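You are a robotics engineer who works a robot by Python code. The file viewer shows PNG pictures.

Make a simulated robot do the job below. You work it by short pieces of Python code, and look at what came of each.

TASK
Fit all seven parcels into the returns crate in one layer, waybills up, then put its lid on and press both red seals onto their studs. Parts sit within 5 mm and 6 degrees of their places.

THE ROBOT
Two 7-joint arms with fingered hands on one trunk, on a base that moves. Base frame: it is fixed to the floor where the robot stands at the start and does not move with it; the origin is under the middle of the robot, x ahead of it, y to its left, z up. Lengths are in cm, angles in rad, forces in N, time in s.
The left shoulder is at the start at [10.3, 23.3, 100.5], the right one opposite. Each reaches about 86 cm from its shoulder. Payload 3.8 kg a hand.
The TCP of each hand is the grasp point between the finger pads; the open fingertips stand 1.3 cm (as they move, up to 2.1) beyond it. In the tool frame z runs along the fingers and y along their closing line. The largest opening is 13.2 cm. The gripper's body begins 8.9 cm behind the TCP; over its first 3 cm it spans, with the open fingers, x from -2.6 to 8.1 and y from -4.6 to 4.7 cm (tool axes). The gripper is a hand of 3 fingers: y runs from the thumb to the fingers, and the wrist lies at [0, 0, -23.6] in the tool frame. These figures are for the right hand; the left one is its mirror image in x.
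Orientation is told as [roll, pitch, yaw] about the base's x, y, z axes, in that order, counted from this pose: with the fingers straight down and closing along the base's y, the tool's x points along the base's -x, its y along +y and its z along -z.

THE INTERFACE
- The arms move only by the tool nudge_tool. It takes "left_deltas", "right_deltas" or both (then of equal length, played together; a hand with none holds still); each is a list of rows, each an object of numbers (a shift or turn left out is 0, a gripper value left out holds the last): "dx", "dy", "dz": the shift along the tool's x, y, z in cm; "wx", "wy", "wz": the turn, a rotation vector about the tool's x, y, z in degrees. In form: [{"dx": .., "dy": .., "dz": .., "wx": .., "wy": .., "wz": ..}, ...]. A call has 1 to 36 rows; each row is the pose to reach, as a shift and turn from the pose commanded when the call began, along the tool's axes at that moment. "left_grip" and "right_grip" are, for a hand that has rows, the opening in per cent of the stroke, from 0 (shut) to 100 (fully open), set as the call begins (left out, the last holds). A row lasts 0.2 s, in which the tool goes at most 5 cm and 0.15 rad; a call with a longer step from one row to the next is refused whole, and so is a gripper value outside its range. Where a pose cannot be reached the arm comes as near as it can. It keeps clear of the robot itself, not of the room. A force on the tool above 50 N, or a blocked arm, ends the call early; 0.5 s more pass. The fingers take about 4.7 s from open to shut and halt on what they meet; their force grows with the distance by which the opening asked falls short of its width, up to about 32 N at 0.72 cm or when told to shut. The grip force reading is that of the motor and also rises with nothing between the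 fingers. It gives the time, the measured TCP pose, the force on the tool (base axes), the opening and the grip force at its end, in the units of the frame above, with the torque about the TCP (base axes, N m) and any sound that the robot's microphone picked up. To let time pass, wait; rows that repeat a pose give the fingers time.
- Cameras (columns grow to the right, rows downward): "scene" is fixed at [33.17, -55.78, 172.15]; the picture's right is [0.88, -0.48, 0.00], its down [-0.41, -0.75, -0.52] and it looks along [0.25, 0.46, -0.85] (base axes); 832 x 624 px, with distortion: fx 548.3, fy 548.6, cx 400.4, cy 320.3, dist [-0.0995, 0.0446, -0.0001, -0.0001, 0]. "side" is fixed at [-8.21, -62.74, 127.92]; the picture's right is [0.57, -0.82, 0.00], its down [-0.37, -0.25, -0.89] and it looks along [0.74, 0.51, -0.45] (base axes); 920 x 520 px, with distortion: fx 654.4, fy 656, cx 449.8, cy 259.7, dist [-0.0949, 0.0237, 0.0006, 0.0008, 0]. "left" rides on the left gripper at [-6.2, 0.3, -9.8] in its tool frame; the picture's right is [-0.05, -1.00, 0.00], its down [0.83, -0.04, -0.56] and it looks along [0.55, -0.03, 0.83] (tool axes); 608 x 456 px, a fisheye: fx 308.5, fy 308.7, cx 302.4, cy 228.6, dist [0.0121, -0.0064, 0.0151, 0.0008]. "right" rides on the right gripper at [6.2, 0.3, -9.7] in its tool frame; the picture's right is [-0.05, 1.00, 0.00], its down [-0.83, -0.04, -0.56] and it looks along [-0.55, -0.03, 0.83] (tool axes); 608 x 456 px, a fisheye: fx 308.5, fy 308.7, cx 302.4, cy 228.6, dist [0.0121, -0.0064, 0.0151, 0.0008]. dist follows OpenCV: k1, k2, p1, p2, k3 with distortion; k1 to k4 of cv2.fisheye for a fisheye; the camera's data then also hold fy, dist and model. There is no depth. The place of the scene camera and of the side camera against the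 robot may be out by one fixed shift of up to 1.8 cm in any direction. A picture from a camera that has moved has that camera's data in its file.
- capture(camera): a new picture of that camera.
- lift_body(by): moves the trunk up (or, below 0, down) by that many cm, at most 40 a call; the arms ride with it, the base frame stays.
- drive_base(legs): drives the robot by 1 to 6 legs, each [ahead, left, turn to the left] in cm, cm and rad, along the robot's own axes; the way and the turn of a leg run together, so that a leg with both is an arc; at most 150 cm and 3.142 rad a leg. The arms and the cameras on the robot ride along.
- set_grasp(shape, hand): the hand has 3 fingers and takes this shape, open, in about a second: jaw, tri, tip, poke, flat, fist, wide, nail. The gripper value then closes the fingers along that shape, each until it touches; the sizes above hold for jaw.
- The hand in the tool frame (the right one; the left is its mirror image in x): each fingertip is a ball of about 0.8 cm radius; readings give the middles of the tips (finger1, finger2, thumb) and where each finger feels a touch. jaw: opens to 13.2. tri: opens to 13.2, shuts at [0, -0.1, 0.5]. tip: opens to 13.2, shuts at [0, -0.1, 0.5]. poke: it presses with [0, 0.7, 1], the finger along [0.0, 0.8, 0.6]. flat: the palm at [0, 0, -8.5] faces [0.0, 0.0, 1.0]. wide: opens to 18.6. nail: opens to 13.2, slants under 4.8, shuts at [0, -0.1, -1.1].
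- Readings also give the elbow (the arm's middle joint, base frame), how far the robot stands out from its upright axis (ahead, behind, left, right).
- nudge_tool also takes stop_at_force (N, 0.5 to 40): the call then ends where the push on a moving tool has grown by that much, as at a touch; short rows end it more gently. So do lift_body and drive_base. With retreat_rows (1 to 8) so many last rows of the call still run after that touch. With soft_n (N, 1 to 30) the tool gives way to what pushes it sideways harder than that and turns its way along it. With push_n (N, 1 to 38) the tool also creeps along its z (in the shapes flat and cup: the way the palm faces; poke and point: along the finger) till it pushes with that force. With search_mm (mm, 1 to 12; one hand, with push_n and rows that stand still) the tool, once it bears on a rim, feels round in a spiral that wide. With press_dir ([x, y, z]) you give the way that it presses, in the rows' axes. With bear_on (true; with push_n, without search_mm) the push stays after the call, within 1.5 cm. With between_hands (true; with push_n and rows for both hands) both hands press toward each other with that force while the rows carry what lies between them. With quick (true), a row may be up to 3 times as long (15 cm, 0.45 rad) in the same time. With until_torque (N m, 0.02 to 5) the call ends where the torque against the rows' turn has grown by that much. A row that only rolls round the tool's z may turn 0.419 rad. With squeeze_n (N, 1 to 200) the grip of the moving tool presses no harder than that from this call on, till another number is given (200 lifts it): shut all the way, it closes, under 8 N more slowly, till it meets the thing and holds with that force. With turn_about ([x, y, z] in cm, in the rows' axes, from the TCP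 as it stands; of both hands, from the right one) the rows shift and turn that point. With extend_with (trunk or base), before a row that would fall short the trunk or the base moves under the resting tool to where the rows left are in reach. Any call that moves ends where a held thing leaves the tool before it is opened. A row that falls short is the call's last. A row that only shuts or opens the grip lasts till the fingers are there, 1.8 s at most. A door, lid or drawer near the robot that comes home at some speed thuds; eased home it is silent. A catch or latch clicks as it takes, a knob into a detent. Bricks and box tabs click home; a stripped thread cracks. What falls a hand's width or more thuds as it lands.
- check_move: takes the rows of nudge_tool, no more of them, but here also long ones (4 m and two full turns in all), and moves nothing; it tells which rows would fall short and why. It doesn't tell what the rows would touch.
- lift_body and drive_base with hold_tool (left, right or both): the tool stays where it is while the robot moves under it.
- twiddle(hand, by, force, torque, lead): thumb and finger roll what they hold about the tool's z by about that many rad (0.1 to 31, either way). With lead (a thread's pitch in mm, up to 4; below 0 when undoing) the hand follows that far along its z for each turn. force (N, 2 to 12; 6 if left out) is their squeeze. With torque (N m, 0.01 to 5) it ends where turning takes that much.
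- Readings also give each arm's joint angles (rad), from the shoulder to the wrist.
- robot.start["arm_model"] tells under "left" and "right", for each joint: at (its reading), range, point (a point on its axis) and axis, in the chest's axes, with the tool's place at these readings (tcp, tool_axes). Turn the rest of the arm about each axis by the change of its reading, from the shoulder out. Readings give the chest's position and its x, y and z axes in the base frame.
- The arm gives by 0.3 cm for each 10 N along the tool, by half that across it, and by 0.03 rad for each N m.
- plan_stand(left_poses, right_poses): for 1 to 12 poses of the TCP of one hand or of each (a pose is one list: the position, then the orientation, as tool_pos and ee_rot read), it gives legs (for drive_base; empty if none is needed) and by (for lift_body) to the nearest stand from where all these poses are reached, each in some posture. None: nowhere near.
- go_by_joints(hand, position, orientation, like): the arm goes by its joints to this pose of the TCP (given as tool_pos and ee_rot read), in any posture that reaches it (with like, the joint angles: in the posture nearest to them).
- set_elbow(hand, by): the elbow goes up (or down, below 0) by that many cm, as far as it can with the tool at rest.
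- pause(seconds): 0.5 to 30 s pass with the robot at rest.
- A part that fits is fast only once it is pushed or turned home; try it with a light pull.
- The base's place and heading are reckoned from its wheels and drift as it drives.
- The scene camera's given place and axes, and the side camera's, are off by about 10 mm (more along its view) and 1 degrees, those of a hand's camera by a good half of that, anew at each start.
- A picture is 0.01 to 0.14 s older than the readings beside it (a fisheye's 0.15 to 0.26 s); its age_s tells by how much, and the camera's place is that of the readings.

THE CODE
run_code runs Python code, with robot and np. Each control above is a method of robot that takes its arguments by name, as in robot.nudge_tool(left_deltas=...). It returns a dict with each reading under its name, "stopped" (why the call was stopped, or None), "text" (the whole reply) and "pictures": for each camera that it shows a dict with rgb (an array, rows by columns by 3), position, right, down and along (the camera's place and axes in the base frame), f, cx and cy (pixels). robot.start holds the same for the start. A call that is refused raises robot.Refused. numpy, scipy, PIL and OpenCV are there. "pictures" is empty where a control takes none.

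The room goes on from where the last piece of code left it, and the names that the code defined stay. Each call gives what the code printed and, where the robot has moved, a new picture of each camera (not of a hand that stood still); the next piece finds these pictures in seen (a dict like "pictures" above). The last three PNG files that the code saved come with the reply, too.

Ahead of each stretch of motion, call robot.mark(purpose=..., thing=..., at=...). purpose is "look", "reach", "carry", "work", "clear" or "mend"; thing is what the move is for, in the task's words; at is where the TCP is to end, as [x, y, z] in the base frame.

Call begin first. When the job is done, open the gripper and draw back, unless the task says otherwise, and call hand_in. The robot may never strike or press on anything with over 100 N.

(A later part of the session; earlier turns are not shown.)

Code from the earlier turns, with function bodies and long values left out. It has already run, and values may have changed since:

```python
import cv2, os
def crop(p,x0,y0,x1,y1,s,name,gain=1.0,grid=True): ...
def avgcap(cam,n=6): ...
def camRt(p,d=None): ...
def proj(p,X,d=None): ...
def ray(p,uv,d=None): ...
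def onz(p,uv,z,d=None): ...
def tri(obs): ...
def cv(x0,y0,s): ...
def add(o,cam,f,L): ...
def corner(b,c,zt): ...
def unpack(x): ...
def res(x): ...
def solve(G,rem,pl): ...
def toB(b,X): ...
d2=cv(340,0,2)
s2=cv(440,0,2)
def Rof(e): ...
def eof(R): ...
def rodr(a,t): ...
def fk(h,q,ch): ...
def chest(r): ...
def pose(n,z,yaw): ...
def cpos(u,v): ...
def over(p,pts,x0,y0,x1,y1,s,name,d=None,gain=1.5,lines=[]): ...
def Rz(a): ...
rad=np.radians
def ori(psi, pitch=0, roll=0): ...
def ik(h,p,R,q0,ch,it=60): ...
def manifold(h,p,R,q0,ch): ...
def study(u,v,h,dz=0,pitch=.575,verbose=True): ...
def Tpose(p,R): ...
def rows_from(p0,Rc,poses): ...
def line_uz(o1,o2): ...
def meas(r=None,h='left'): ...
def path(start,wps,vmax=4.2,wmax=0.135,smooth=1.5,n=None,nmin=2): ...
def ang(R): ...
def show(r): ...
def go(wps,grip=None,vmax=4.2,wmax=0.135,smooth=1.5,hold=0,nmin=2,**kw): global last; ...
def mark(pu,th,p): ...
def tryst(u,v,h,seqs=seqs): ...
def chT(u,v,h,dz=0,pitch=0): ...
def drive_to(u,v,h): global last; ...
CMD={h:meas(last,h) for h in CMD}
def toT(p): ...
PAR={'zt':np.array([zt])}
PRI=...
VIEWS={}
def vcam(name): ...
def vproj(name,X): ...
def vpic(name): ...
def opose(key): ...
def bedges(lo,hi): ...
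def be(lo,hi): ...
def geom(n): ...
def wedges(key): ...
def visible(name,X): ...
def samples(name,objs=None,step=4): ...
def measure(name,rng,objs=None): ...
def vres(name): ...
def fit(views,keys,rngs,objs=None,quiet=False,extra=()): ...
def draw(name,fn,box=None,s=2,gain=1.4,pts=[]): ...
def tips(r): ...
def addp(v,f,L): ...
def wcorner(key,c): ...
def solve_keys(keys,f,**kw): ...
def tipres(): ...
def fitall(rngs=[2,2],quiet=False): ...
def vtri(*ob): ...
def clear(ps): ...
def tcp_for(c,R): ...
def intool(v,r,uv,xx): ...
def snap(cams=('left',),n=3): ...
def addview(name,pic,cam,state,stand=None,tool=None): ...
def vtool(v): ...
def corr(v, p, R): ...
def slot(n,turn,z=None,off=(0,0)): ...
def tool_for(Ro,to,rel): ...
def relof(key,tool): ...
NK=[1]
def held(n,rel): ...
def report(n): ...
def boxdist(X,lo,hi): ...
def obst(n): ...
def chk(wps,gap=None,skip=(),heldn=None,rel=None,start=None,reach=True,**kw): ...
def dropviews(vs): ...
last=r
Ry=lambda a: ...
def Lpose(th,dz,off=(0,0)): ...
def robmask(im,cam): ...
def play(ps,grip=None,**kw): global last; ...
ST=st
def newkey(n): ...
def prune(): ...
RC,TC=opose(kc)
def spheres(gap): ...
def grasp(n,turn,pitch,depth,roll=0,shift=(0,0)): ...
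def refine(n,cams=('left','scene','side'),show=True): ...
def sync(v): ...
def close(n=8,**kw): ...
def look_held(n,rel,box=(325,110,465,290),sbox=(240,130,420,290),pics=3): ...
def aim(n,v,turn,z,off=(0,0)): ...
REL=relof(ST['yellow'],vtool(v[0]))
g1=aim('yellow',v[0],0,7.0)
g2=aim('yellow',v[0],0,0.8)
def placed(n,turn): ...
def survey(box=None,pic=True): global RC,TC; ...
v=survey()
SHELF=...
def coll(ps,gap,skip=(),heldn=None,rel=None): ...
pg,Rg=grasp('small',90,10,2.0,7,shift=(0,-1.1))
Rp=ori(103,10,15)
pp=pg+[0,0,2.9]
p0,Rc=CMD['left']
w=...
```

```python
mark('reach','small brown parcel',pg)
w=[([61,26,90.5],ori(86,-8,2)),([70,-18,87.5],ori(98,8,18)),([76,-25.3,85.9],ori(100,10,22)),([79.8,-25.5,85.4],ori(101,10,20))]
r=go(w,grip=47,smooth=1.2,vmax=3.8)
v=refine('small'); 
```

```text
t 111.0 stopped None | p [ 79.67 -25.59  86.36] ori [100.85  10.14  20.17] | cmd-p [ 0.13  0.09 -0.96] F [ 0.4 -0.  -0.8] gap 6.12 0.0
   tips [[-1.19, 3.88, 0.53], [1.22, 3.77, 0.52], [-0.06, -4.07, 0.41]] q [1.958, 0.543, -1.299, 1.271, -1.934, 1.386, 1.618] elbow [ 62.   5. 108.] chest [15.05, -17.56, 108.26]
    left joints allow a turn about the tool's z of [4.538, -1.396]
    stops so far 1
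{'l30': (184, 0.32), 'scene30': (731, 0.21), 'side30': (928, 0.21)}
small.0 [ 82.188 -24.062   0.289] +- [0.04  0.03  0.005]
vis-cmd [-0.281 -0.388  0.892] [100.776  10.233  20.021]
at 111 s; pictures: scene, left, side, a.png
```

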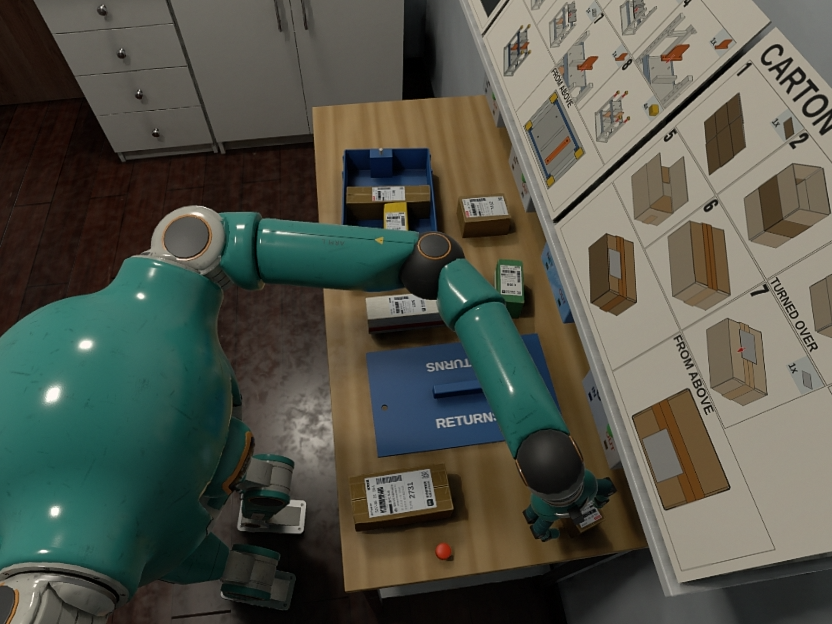

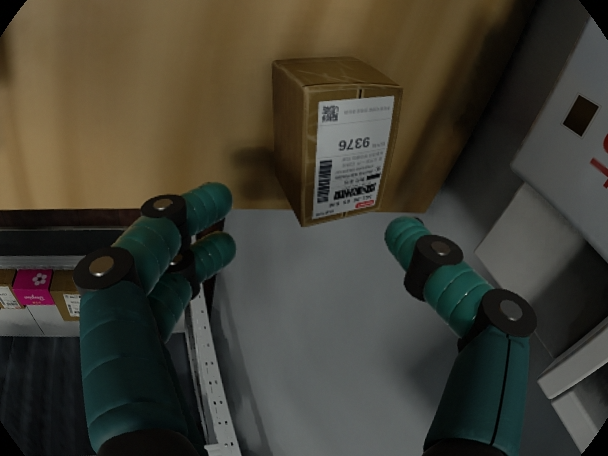

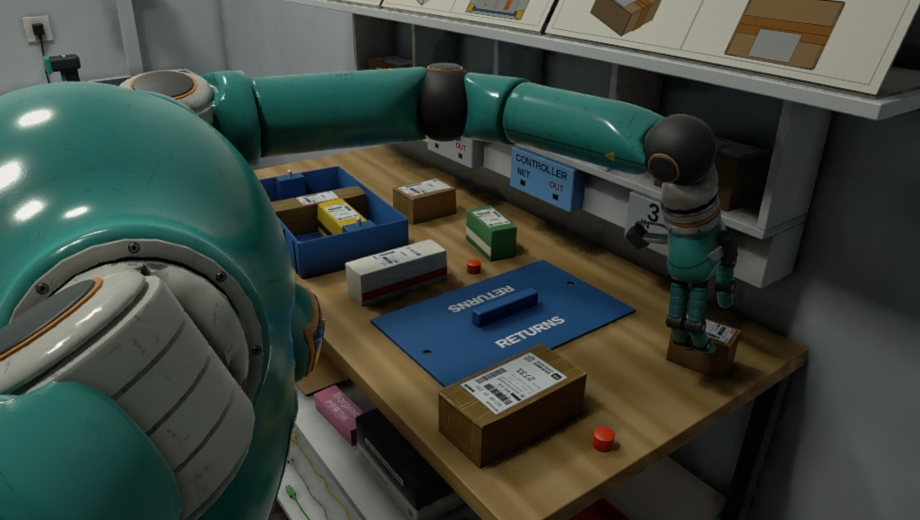

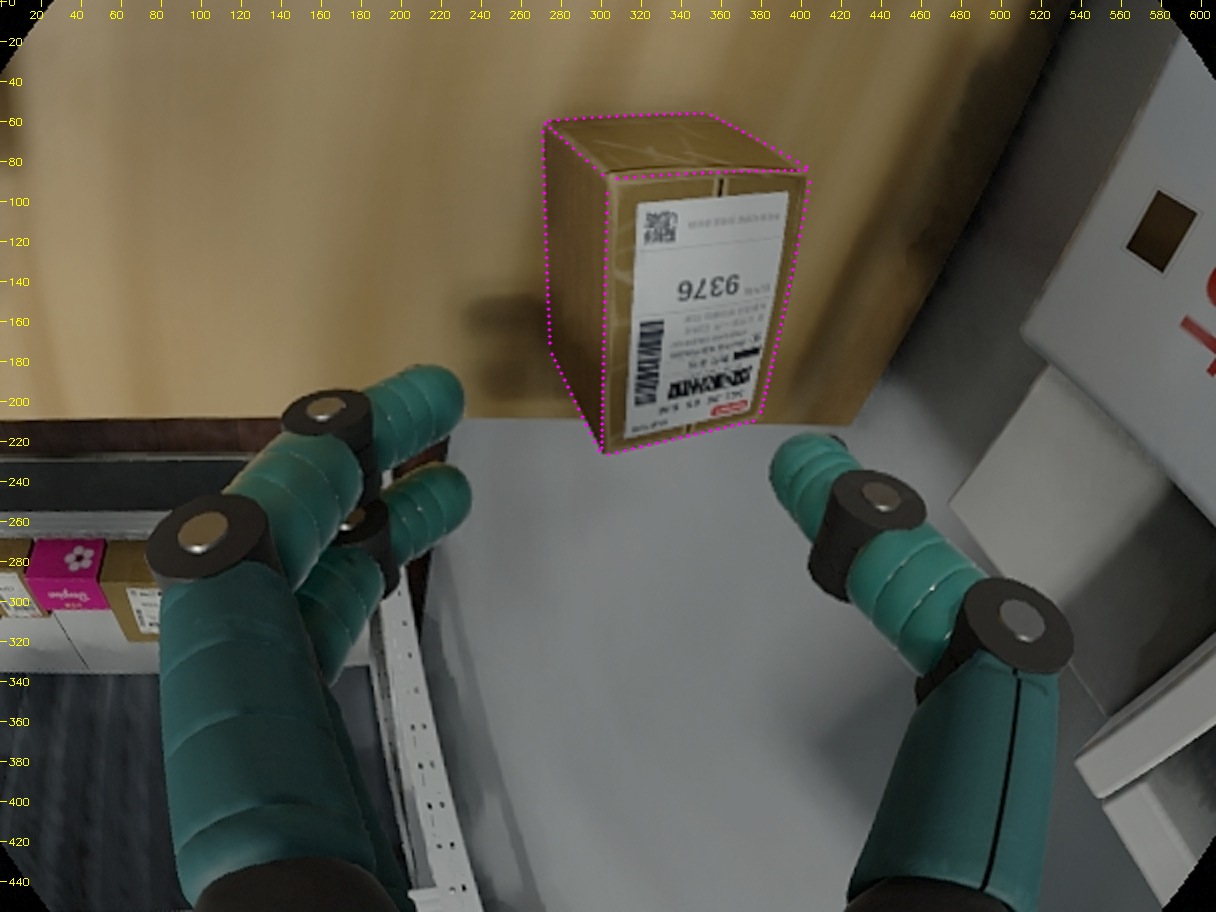

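```python
SY=[VIEWS['l29']['cmd'][0].copy()]
def sync(v):
    pv,Rv=vtool(v); pc,Rc=CMD['left']; d=pc-SY[0]; e=pv-pc
    om=np.cross(d,e)/(d@d+25**2); R=cv2.Rodrigues(om)[0]@Rc
    R=cv2.Rodrigues(0.15*cv2.Rodrigues(Rv@R.T)[0])[0]@R
    CMD['left']=(pv,R); VIEWS[v]['cmd']=CMD['left']; SY[0]=pv.copy(); print('sync: cmd ori',ang(R),'vis',ang(Rv))
def go(wps,grip=None,vmax=4.2,wmax=0.135,smooth=1.5,hold=0,nmin=2,**kw):
    ps=path(CMD['left'],wps,vmax,wmax,smooth,nmin=nmin); return play(ps+[ps[-1]]*hold,grip,**kw)
def play(ps,grip=None,**kw):
    global last
    if grip is not None: kw['left_grip']=float(grip)
    pm0=meas()[0]; c0=CMD['left']
    r=robot.nudge_tool(left_deltas=rows_from(*c0,ps),**kw); last=r
    if r['stopped'] and "on the row's line" in r['stopped']:
        q=c0[0]+meas(r)[0]-pm0; i=int(np.argmin([np.linalg.norm(p-q) for p,_ in ps])); CMD['left']=(q,ps[i][1])
    elif r['stopped']: CMD['left']=meas(r)
    else: CMD['left']=ps[-1]
    show(r); return r
sync(v[0])
pg,Rg=grasp('small',90,10,2.0,7,shift=(0,-1.0)); pp=pg+[0,0,3.1]
w=[(pp+[-1.0,-.3,.6],ori(102,10,19)),(pp,ori(105,10,14)),(pg,Rg)]
c=coll(path(CMD['left'],w,n=40,smooth=.4),6.1); print(c)
r=go(w,vmax=1.0,wmax=.07,smooth=.4)
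r=close()
k=newkey('small'); v=refine('small'); REL=relof(k,vtool(v[0]))
```

```text
sync: cmd ori [100.698  10.636  20.065] vis [100.776  10.233  20.021]
{'hand-small': (0.48, 24), 'hand-shelf': (1.06, 35), 'hand-board': (2.59, 21), 'hand-table': (1.41, 39)}
t 113.1 stopped None | p [ 82.52 -24.66  81.62] ori [106.98   9.45   6.76] | cmd-p [-0.17 -0.31 -0.17] F [ 0.5 -0.   0.5] gap 6.12 0.0
   tips [[-1.19, 3.88, 0.53], [1.22, 3.77, 0.52], [-0.06, -4.07, 0.41]] q [1.901, 0.428, -1.229, 0.85, -1.763, 1.358, 1.347] elbow [ 61.   2. 106.] chest [15.06, -17.56, 108.26]
    left joints allow a turn about the tool's z of [4.363, -1.571]
    stops so far 1
t 114.6 stopped None | p [ 82.53 -24.61  81.62] ori [106.92   9.45   6.88] | cmd-p [-0.18 -0.36 -0.17] F [ 0.2 -0.2  0.1] gap 4.45 26.0
   tips [[-1.11, 2.98, 0.5], [1.22, 3.02, 0.49], [0.03, -3.01, 0.41]] q [1.901, 0.428, -1.229, 0.852, -1.763, 1.358, 1.349] elbow [ 61.   2. 106.] chest [15.06, -17.55, 108.26]
    left_mean force [0.21, -0.1, -0.04]
    left_touch [[-1.2, 2.54, 0.53], [1.18, 2.47, 0.49], [0.0, -2.47, 0.36]]
    right_mean force [0.03, -0.14, -0.06]
    left joints allow a turn about the tool's z of [4.363, -1.571]
    stops so far 1
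{'l31': (166, 0.4), 'scene31': (791, 0.24), 'side31': (922, 0.21)}
small.k16 [ 82.175 -24.041   0.293] +- [0.047 0.033 0.004]
vis-cmd [0.152 0.251 0.179] [106.905   9.451   6.823]
at 115 s; pictures: scene, left, side, a.png
```

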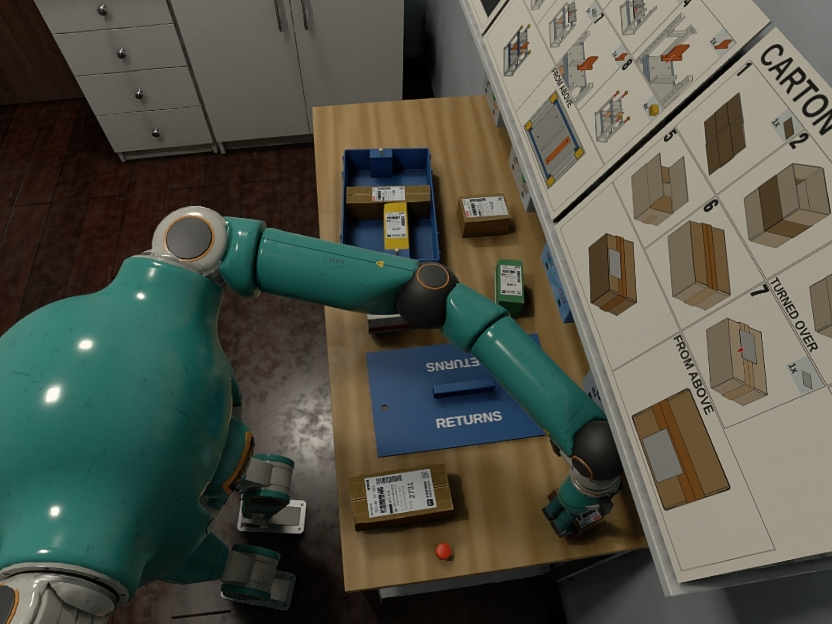

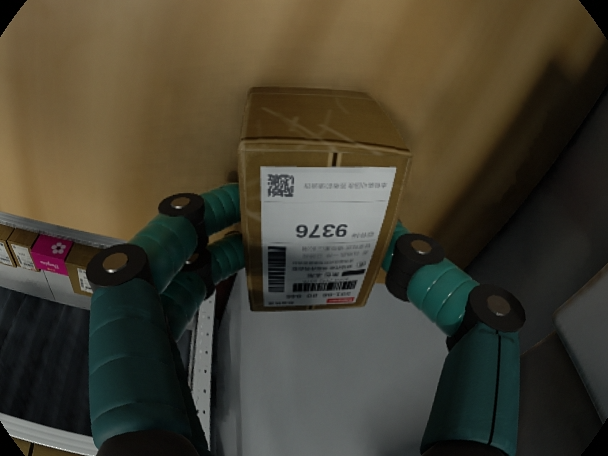

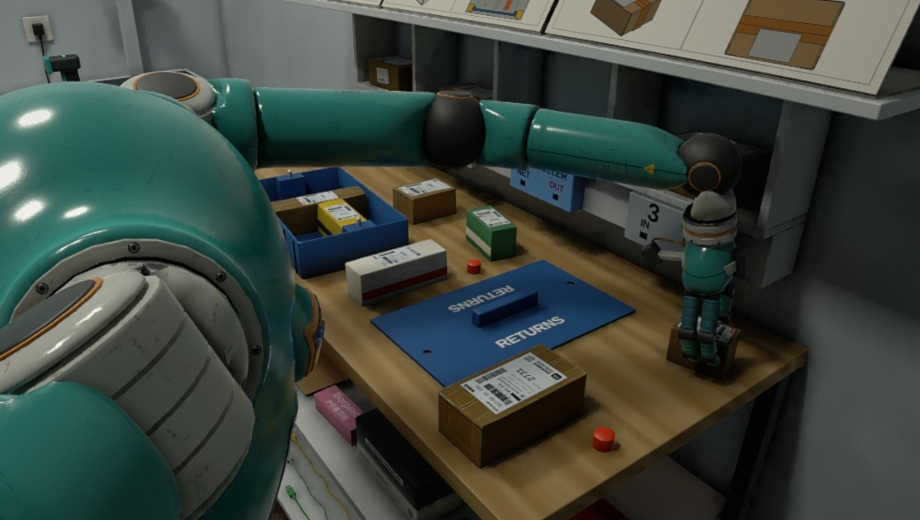

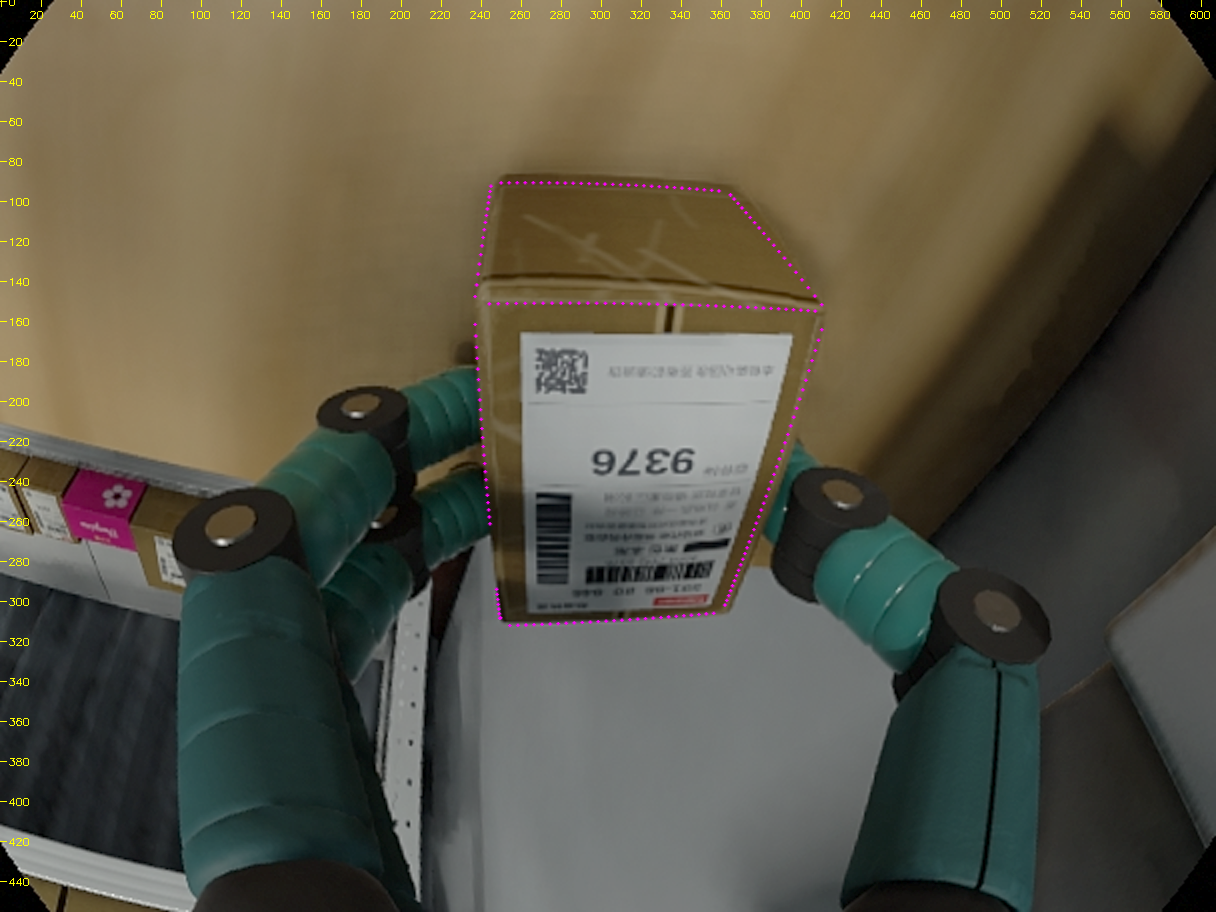

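```python
sync(v[0]); p0,Rc=CMD['left']
ph,Rh=tool_for(*slot('small',0,7.8),REL)
w=[(p0+[-.3,-.1,1.5],Rc),(p0+[-6,0,3.2],Rc),(p0+[-13,5,7],Rz(-.1)@Rc),([64,5,91.6],Rz(.12)@Rh),([61,26,92.4],Rh),(ph+[0,0,2.8],Rh),(ph,Rh)]
chk(w+[tool_for(*slot('small',0),REL)],heldn='small',rel=REL,vmax=3,smooth=1)
```

```text
sync: cmd ori [106.645   9.846   7.092] vis [106.905   9.451   6.823]
35 {'hand-table': (2.05, 59), 'hand-shelf': (0.94, 0), 'held-table': (0.35, 59), 'hand-board': (2.57, 3), 'held-crate': (0.0, 59), 'held-long': (0.49, 59), 'hand-long': (1.21, 57), 'hand-crate': (1.7, 59)} every row is in reach
at 115 s; pictures: scene, side
```

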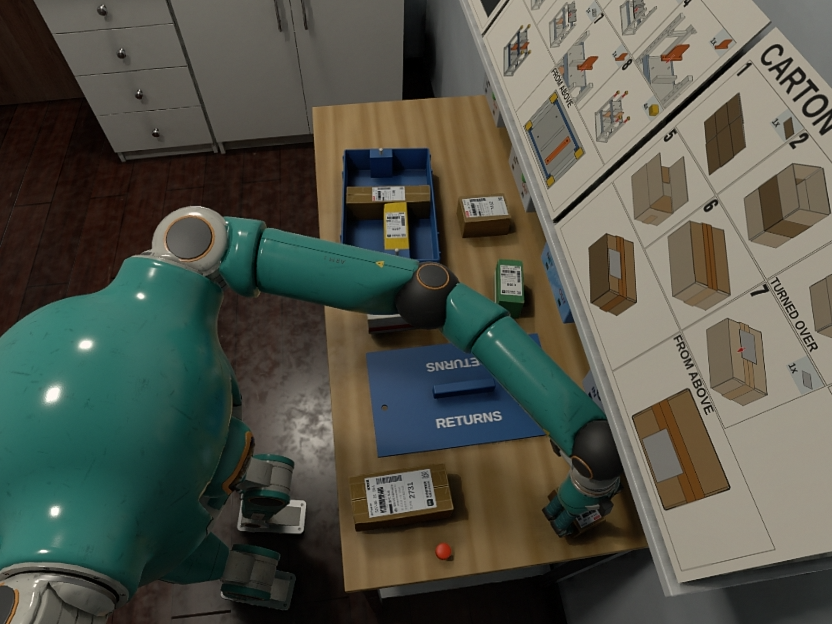

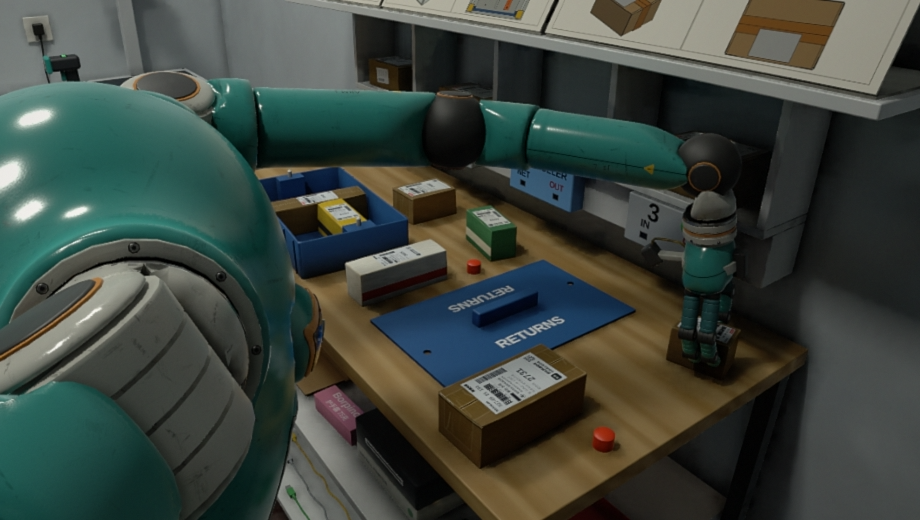

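```python
mark('carry','small brown parcel',tool_for(*slot('small',0),REL)[0])
dropviews(v[1:]+['scene30','side30','scene26','side26','scene28','side28','scene25','side25'])
r=go(w,vmax=3,smooth=1)
v=look_held('small',REL)
```

```text
t 121.6 stopped None | p [59.1  49.77 89.92] ori [85.09  9.    6.42] | cmd-p [ 0.14 -0.14 -0.49] F [ 0.2 -0.  -0.4] gap 4.42 26.4
   tips [[-1.11, 2.98, 0.5], [1.22, 3.02, 0.49], [0.03, -3.01, 0.41]] q [1.567, 2.283, -1.642, 1.443, -0.866, 1.236, -0.494] elbow [ 30.  41. 121.] chest [15.06, -17.55, 108.27]
    left_touch [[-1.14, 2.51, 0.65], [1.18, 2.56, 0.53], [-0.04, -2.32, 0.32]]
    left joints allow a turn about the tool's z of [2.618, -4.363]
    stops so far 1
{'l32': (1080, 0.38), 'scene32': (925, 0.21), 'side32': (877, 0.2)}
small.h17 [59.318 50.857 -0.093 86.379 -0.005 -0.011] +- [0.028 0.017 0.004 0.023 0.003 0.006]
small off [0.08 0.49] z 8.45 yaw -0.04 lean(u,v) [-0.6  0.2]
n [-0.065 -0.125 -0.209 -0.002  0.     0.001]
in-hand change [-0.117 -0.349 -0.053] [0.948 0.612 0.304]
at 122 s; pictures: scene, left, side, a.png, b.png, c.png
```

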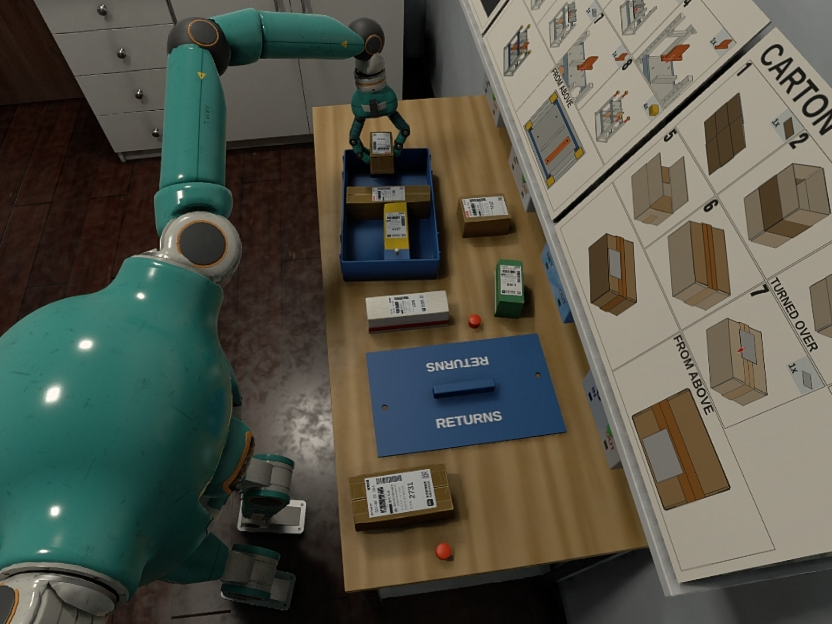

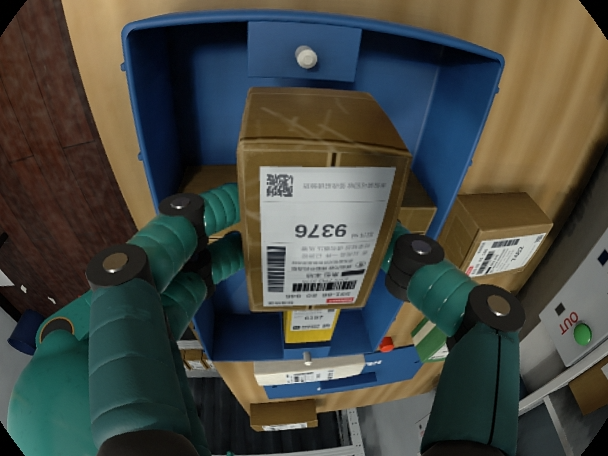

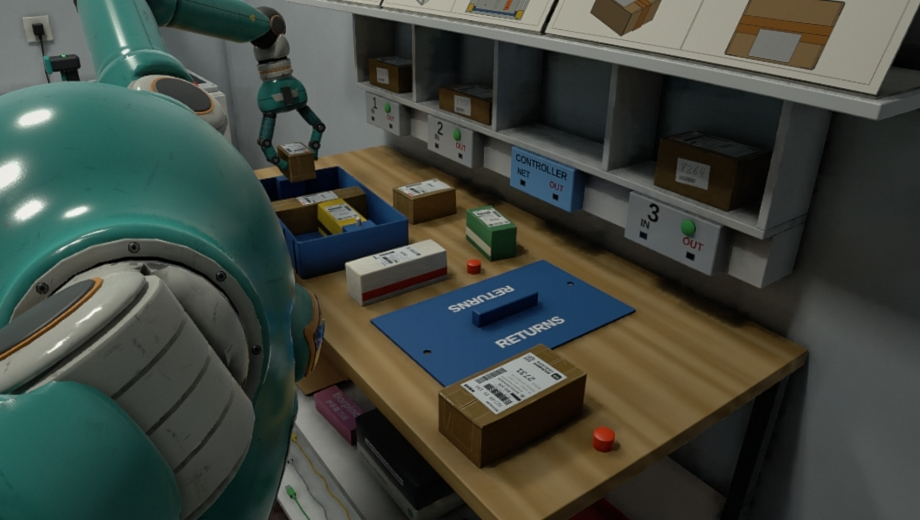

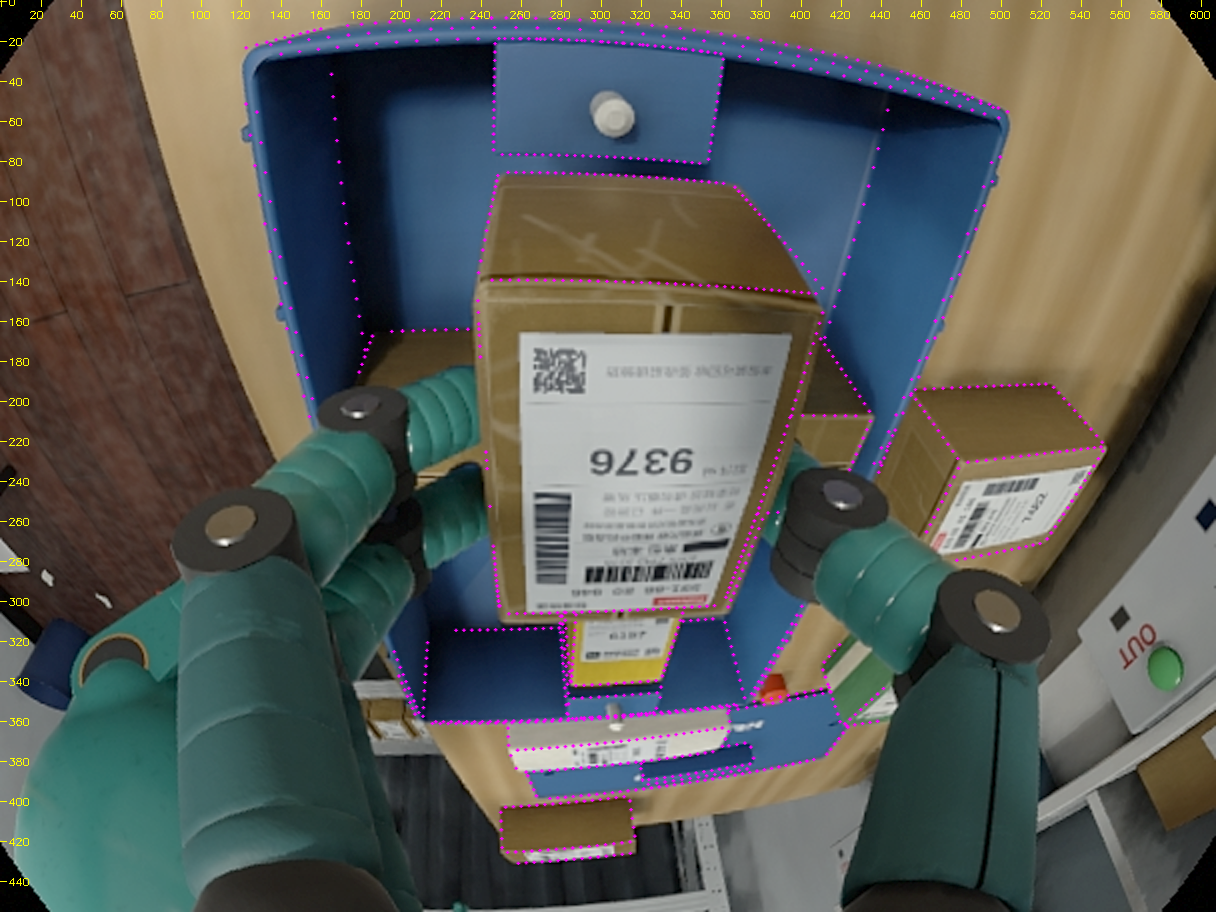

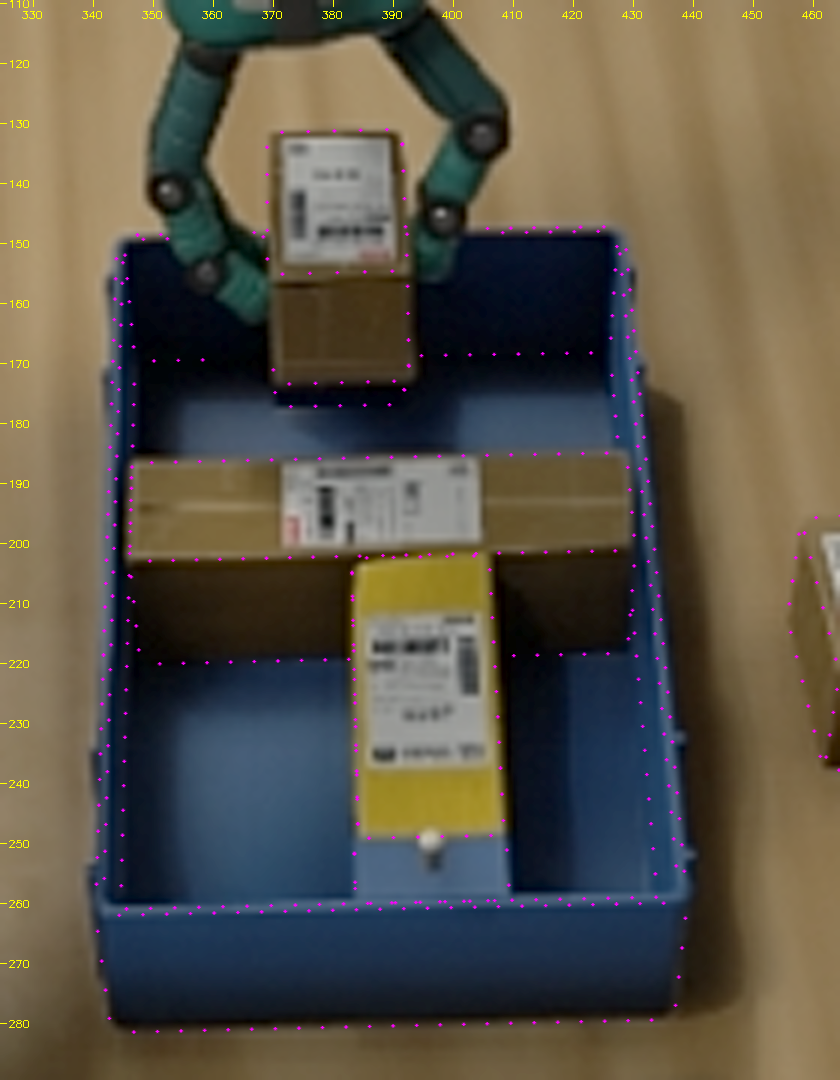

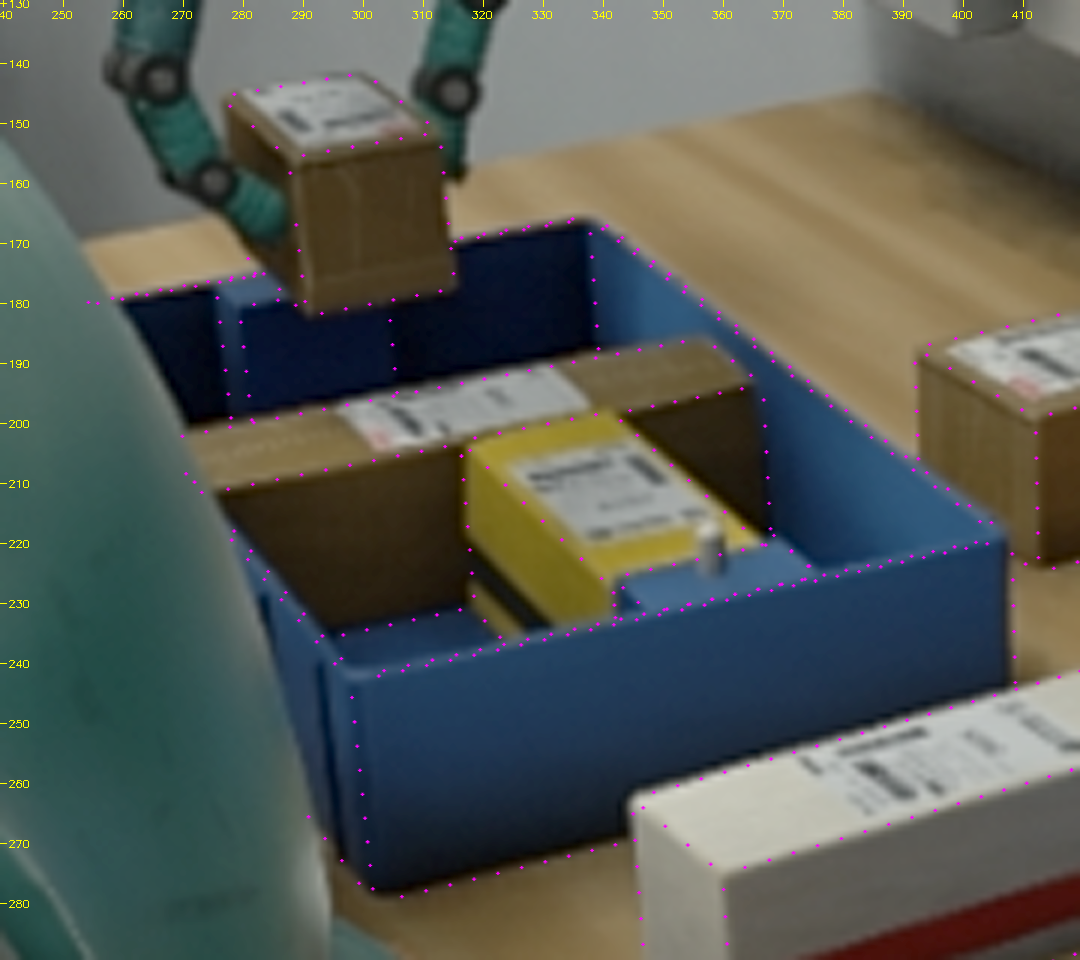

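```python
def aim(n,turn,z,off=(0,0),gain=0.7):
    Ro,to=opose(ST[n]); Rt,tt=slot(n,turn,z,off); Q=cv2.Rodrigues(gain*cv2.Rodrigues(Rt@Ro.T)[0])[0]; pc,Rc=CMD['left']
    return tt+Q@(pc-to),Q@Rc
sync(v[0]); REL=relof(ST['small'],vtool(v[0]))
r=go([aim('small',0,7.6),aim('small',0,.8)],vmax=.55,smooth=0,stop_at_force=3.5)
dropviews(v[1:]); v=look_held('small',REL,pics=2)
```

```text
sync: cmd ori [84.933  9.125  6.658] vis [85.058  9.127  6.465]
t 125.4 stopped None | p [58.95 49.08 82.25] ori [85.09  8.88  6.42] | cmd-p [-0.01  0.41  0.1 ] F [ 0.7 -0.2 -0.4] gap 4.42 26.2
   tips [[-1.11, 2.98, 0.5], [1.22, 3.02, 0.49], [0.03, -3.01, 0.41]] q [1.573, 2.21, -1.845, 1.489, -0.813, 1.009, -0.543] elbow [ 32.  42. 119.] chest [15.22, -17.58, 108.22]
    left_touch [[-1.16, 2.45, 0.62], [1.25, 2.51, 0.62], [-0.01, -2.38, 0.32]]
    left joints allow a turn about the tool's z of [2.618, -3.665]
    stops so far 1
{'l33': (789, 0.49), 'scene33': (913, 0.21), 'side33': (858, 0.19)}
small.h18 [59.194 49.861 -0.099 78.592 -0.003 -0.012] +- [0.038 0.046 0.004 0.029 0.005 0.008]
small off [ 0.04 -0.51] z 0.66 yaw -0.37 lean(u,v) [-0.7  0.1]
n [ 0.071  0.08   0.145  0.001 -0.    -0.002]
in-hand change [-0.024  0.101 -0.031] [0.142 0.227 0.45 ]
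at 125 s; pictures: scene, left, side, a.png, b.png
```

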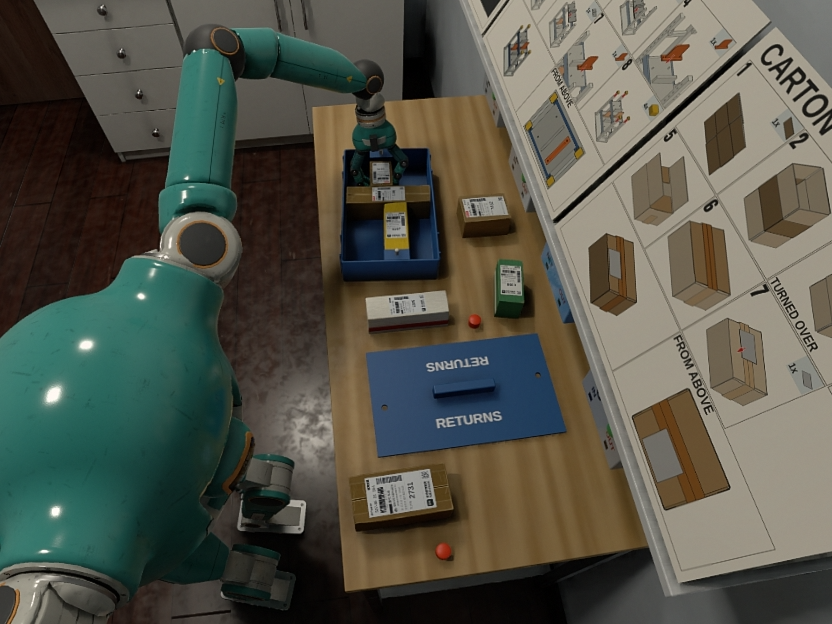

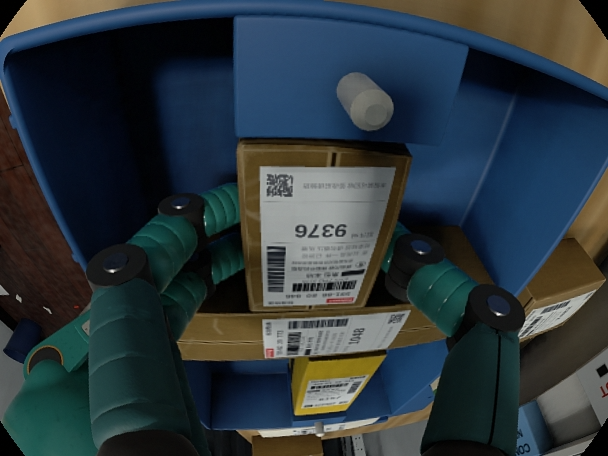

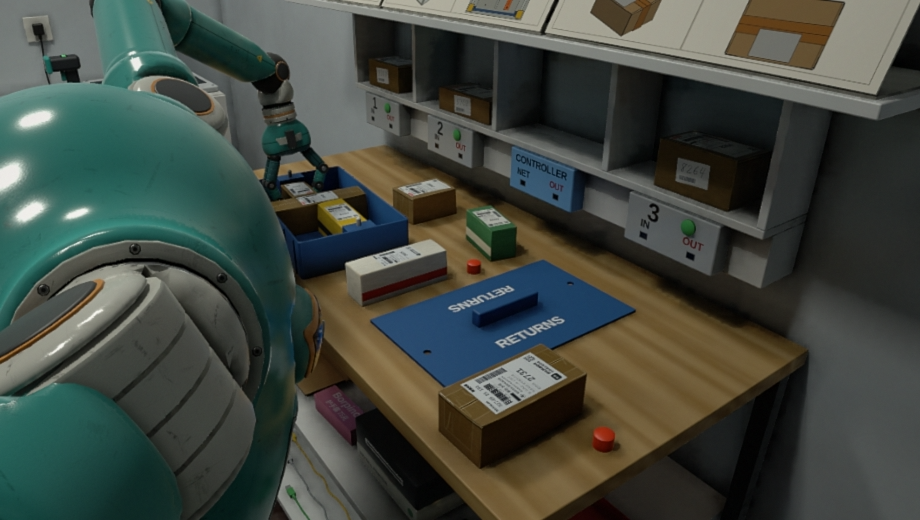

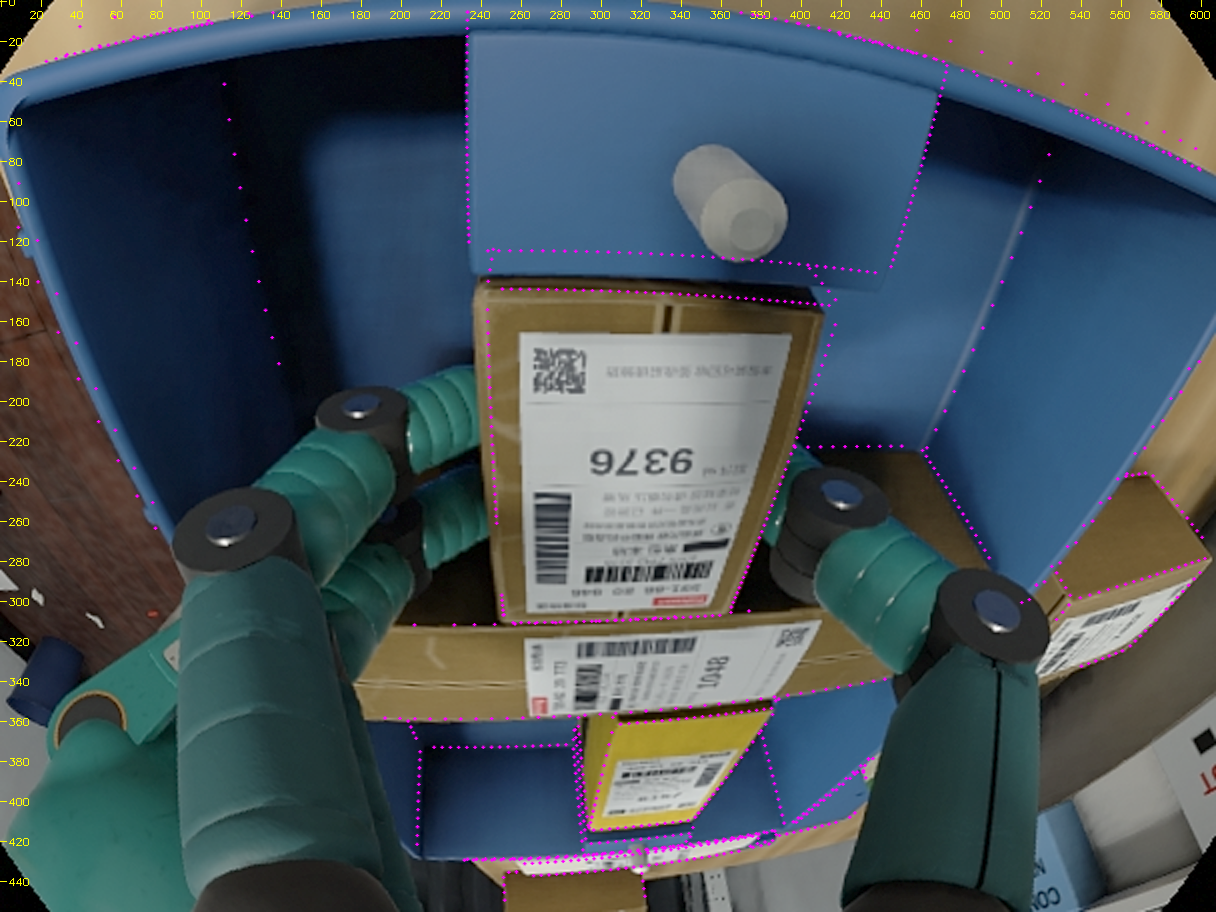

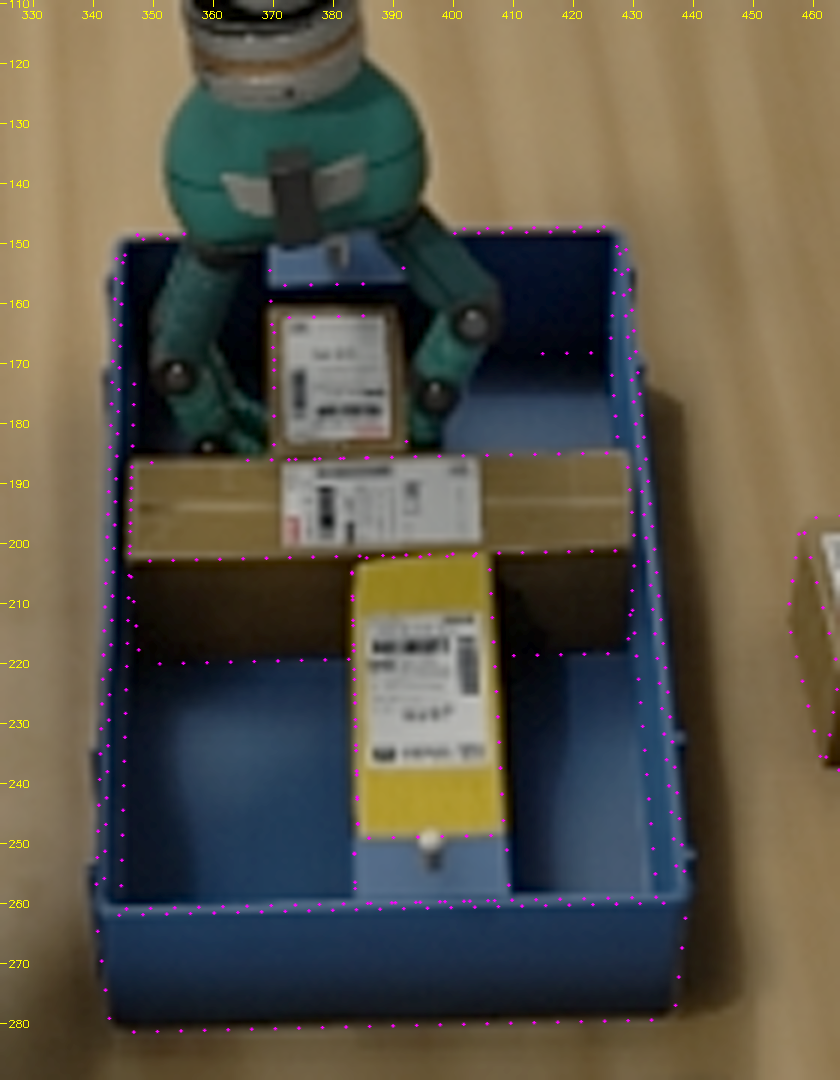

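```python
def set_n(v,p,R=None):
    V=VIEWS[v]; pm,Rm=meas(V['tool']); R=Rm if R is None else R; Q=R@Rm.T; d=PAR['cam.left']
    t0=V['t0']+V['R0']@d[:3]; t=p+Q@(t0-pm)
    PAR['n.'+v]=np.r_[V['R0'].T@(t-t0),V['R0'].T@cv2.Rodrigues(Q)[0].ravel()]
def score(vs):
    s=0
    for k in vs:
        measure(k,2.0); r=vres(k); w=np.concatenate([o['w'] for o in VIEWS[k]['obs']]); s+=(w*np.exp(-.5*(r/.6)**2)).sum()
    return s
def multifit(v,key,rel,offs):
    out=[]; pm,Rm=meas(VIEWS[v[0]]['tool']); base=PRI[key][0].copy()
    for o in offs:
        PAR[key]=base+[o[0],o[1],0,o[2],0,0]; set_n(v[0],pm+o)
        fit(v,[key,'n.'+v[0]],[6,4,3,2],quiet=True); out.append((score(v),PAR[key].copy(),PAR['n.'+v[0]].copy()))
    out.sort(key=lambda a:-a[0]); PAR[key]=out[0][1]; PAR['n.'+v[0]]=out[0][2]
    print([(round(a[0]),(a[1]-base)[[0,1,3]].round(2).tolist()) for a in out[:5]])
OFFS=[np.array([a,b,c]) for a,b,c in ((0,0,0),(.2,.25,0),(-.2,.25,0),(.2,-.25,0),(-.2,-.25,0),(0,.45,.1),(0,.2,.2),(0,0,-.2))]
multifit(v,ST['small'],REL,OFFS); report('small'); draw(v[0],'a.png')
```

```text
[(1956, [-0.01, 0.09, -0.06]), (1951, [-0.0, 0.07, -0.04]), (1950, [-0.0, 0.19, 0.05]), (1950, [0.0, 0.19, 0.05]), (1936, [0.03, -0.12, -0.1])]
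small off [ 0.05 -0.32] z 0.64 yaw -0.31 lean(u,v) [-0.8  0.5]
at 125 s; pictures: a.png
```

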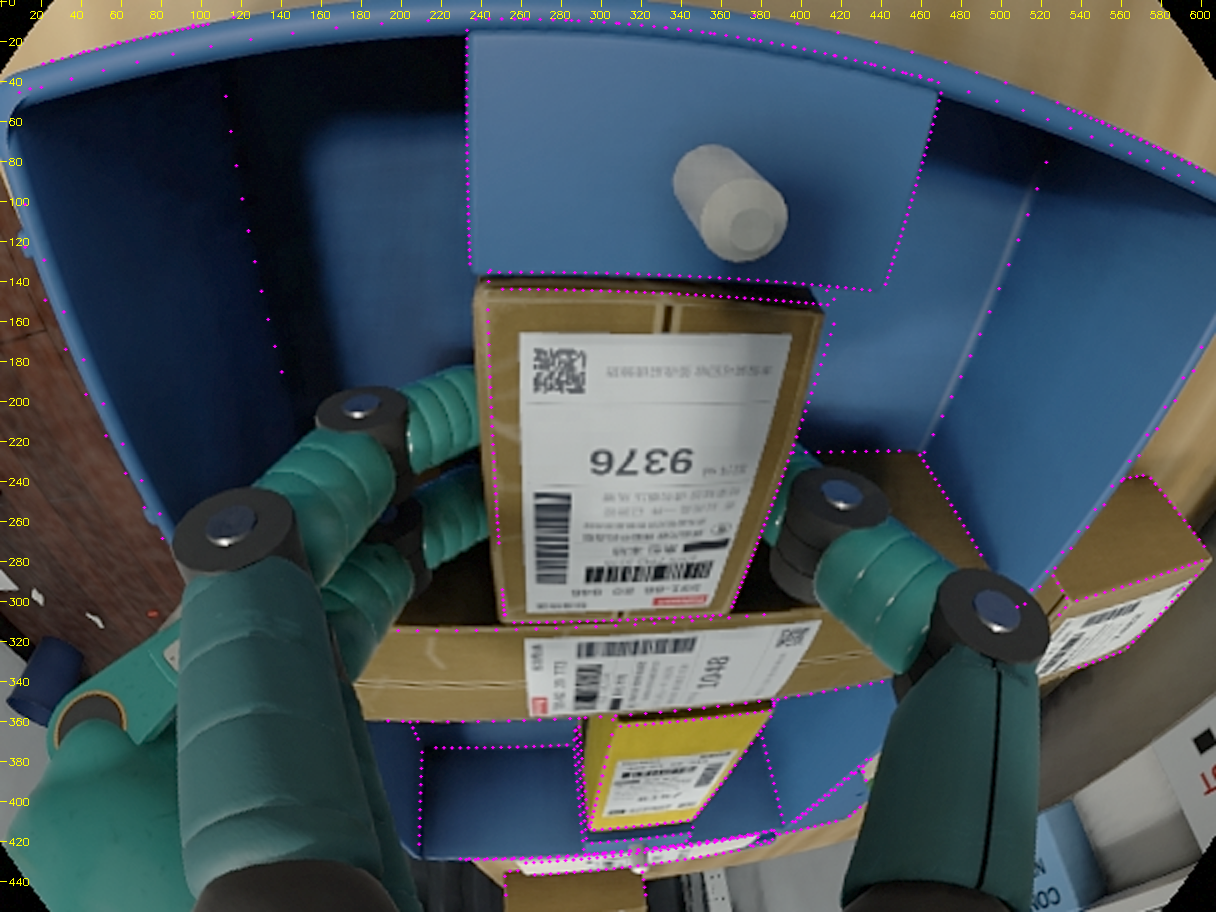

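```python
def setheld(key,tool,rel):
    Ro=tool[1]@rel[0]; to=tool[0]+tool[1]@rel[1]
    a=np.arctan2(Ro[1,0]-Ro[0,1],Ro[0,0]+Ro[1,1]); w=cv2.Rodrigues(Ro@Rz(-a))[0].ravel(); PAR[key]=np.array([to[0],to[1],a,to[2],w[0],w[1]])
setheld(ST['small'],vtool(v[0]),REL); report('small')
p0,Rc=CMD['left']; p1=p0+RC@[.08,.2,0]
r=go([(p1,Rc),(p1+[0,0,-.6],Rc)],vmax=.2,smooth=0,stop_at_force=3)
p0,Rc=CMD['left']
mark('clear','small brown parcel',p0+[0,0,7])
r=play([(p0,Rc)]*3+[(p0+[0,0,z],Rc) for z in (.7,2.2,4.5,7.5)],grip=46)
dropviews(v); placed('small',0); v=survey()
```

```text
small off [ 0.14 -0.3 ] z 0.66 yaw -0.03 lean(u,v) [-0.5  0.1]
t 127.5 stopped stopped in row 7 (left hand): the force on the tool changed by as much as was asked; the commanded pose now lies on the row's line, as far along as the tool got | p [59.09 49.27 81.94] ori [85.15  8.88  6.36] | cmd-p [-0.01  0.41  0.1 ] F [ 1.3 -0.3  0.7] gap 4.42 26.0
   tips [[-1.11, 2.98, 0.5], [1.22, 3.02, 0.49], [0.03, -3.01, 0.41]] q [1.571, 2.197, -1.852, 1.475, -0.805, 1.007, -0.55] elbow [ 33.  42. 119.] chest [15.21, -17.59, 108.22]
    left_touch [[-1.16, 2.55, 0.61], [1.26, 2.48, 0.61], [0.05, -2.39, 0.23]]
    left joints allow a turn about the tool's z of [2.443, -3.665]
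    stops so far 1
    stopped in row 7 (left hand) the force on the tool changed by as much as was asked; the commanded pose now lies on the row's line, as far along as the tool got
t 130.2 stopped None | p [59.07 49.19 89.31] ori [85.2   8.82  6.42] | cmd-p [0.01 0.5  0.23] F [-0.2  0.  -1.2] gap 5.99 0.0
   tips [[-1.22, 3.84, 0.46], [1.22, 3.8, 0.53], [-0.05, -3.87, 0.41]] q [1.543, 2.29, -1.639, 1.473, -0.857, 1.204, -0.489] elbow [ 31.  41. 121.] chest [15.23, -17.58, 108.21]
    left joints allow a turn about the tool's z of [2.618, -4.363]
    stops so far 1
crate [59.651 41.184 -0.092]
yellow off [0.07 0.08] z 0.35 yaw -0.04 lean(u,v) [0. 0.]
small off [0.13 0.1 ] z 0.35 yaw 0.24 lean(u,v) [0. 0.]
long off [ 0.1  -0.03] z 0.35 yaw -0.01 lean(u,v) [0. 0.]
at 130 s; pictures: scene, left, side, a.png
```

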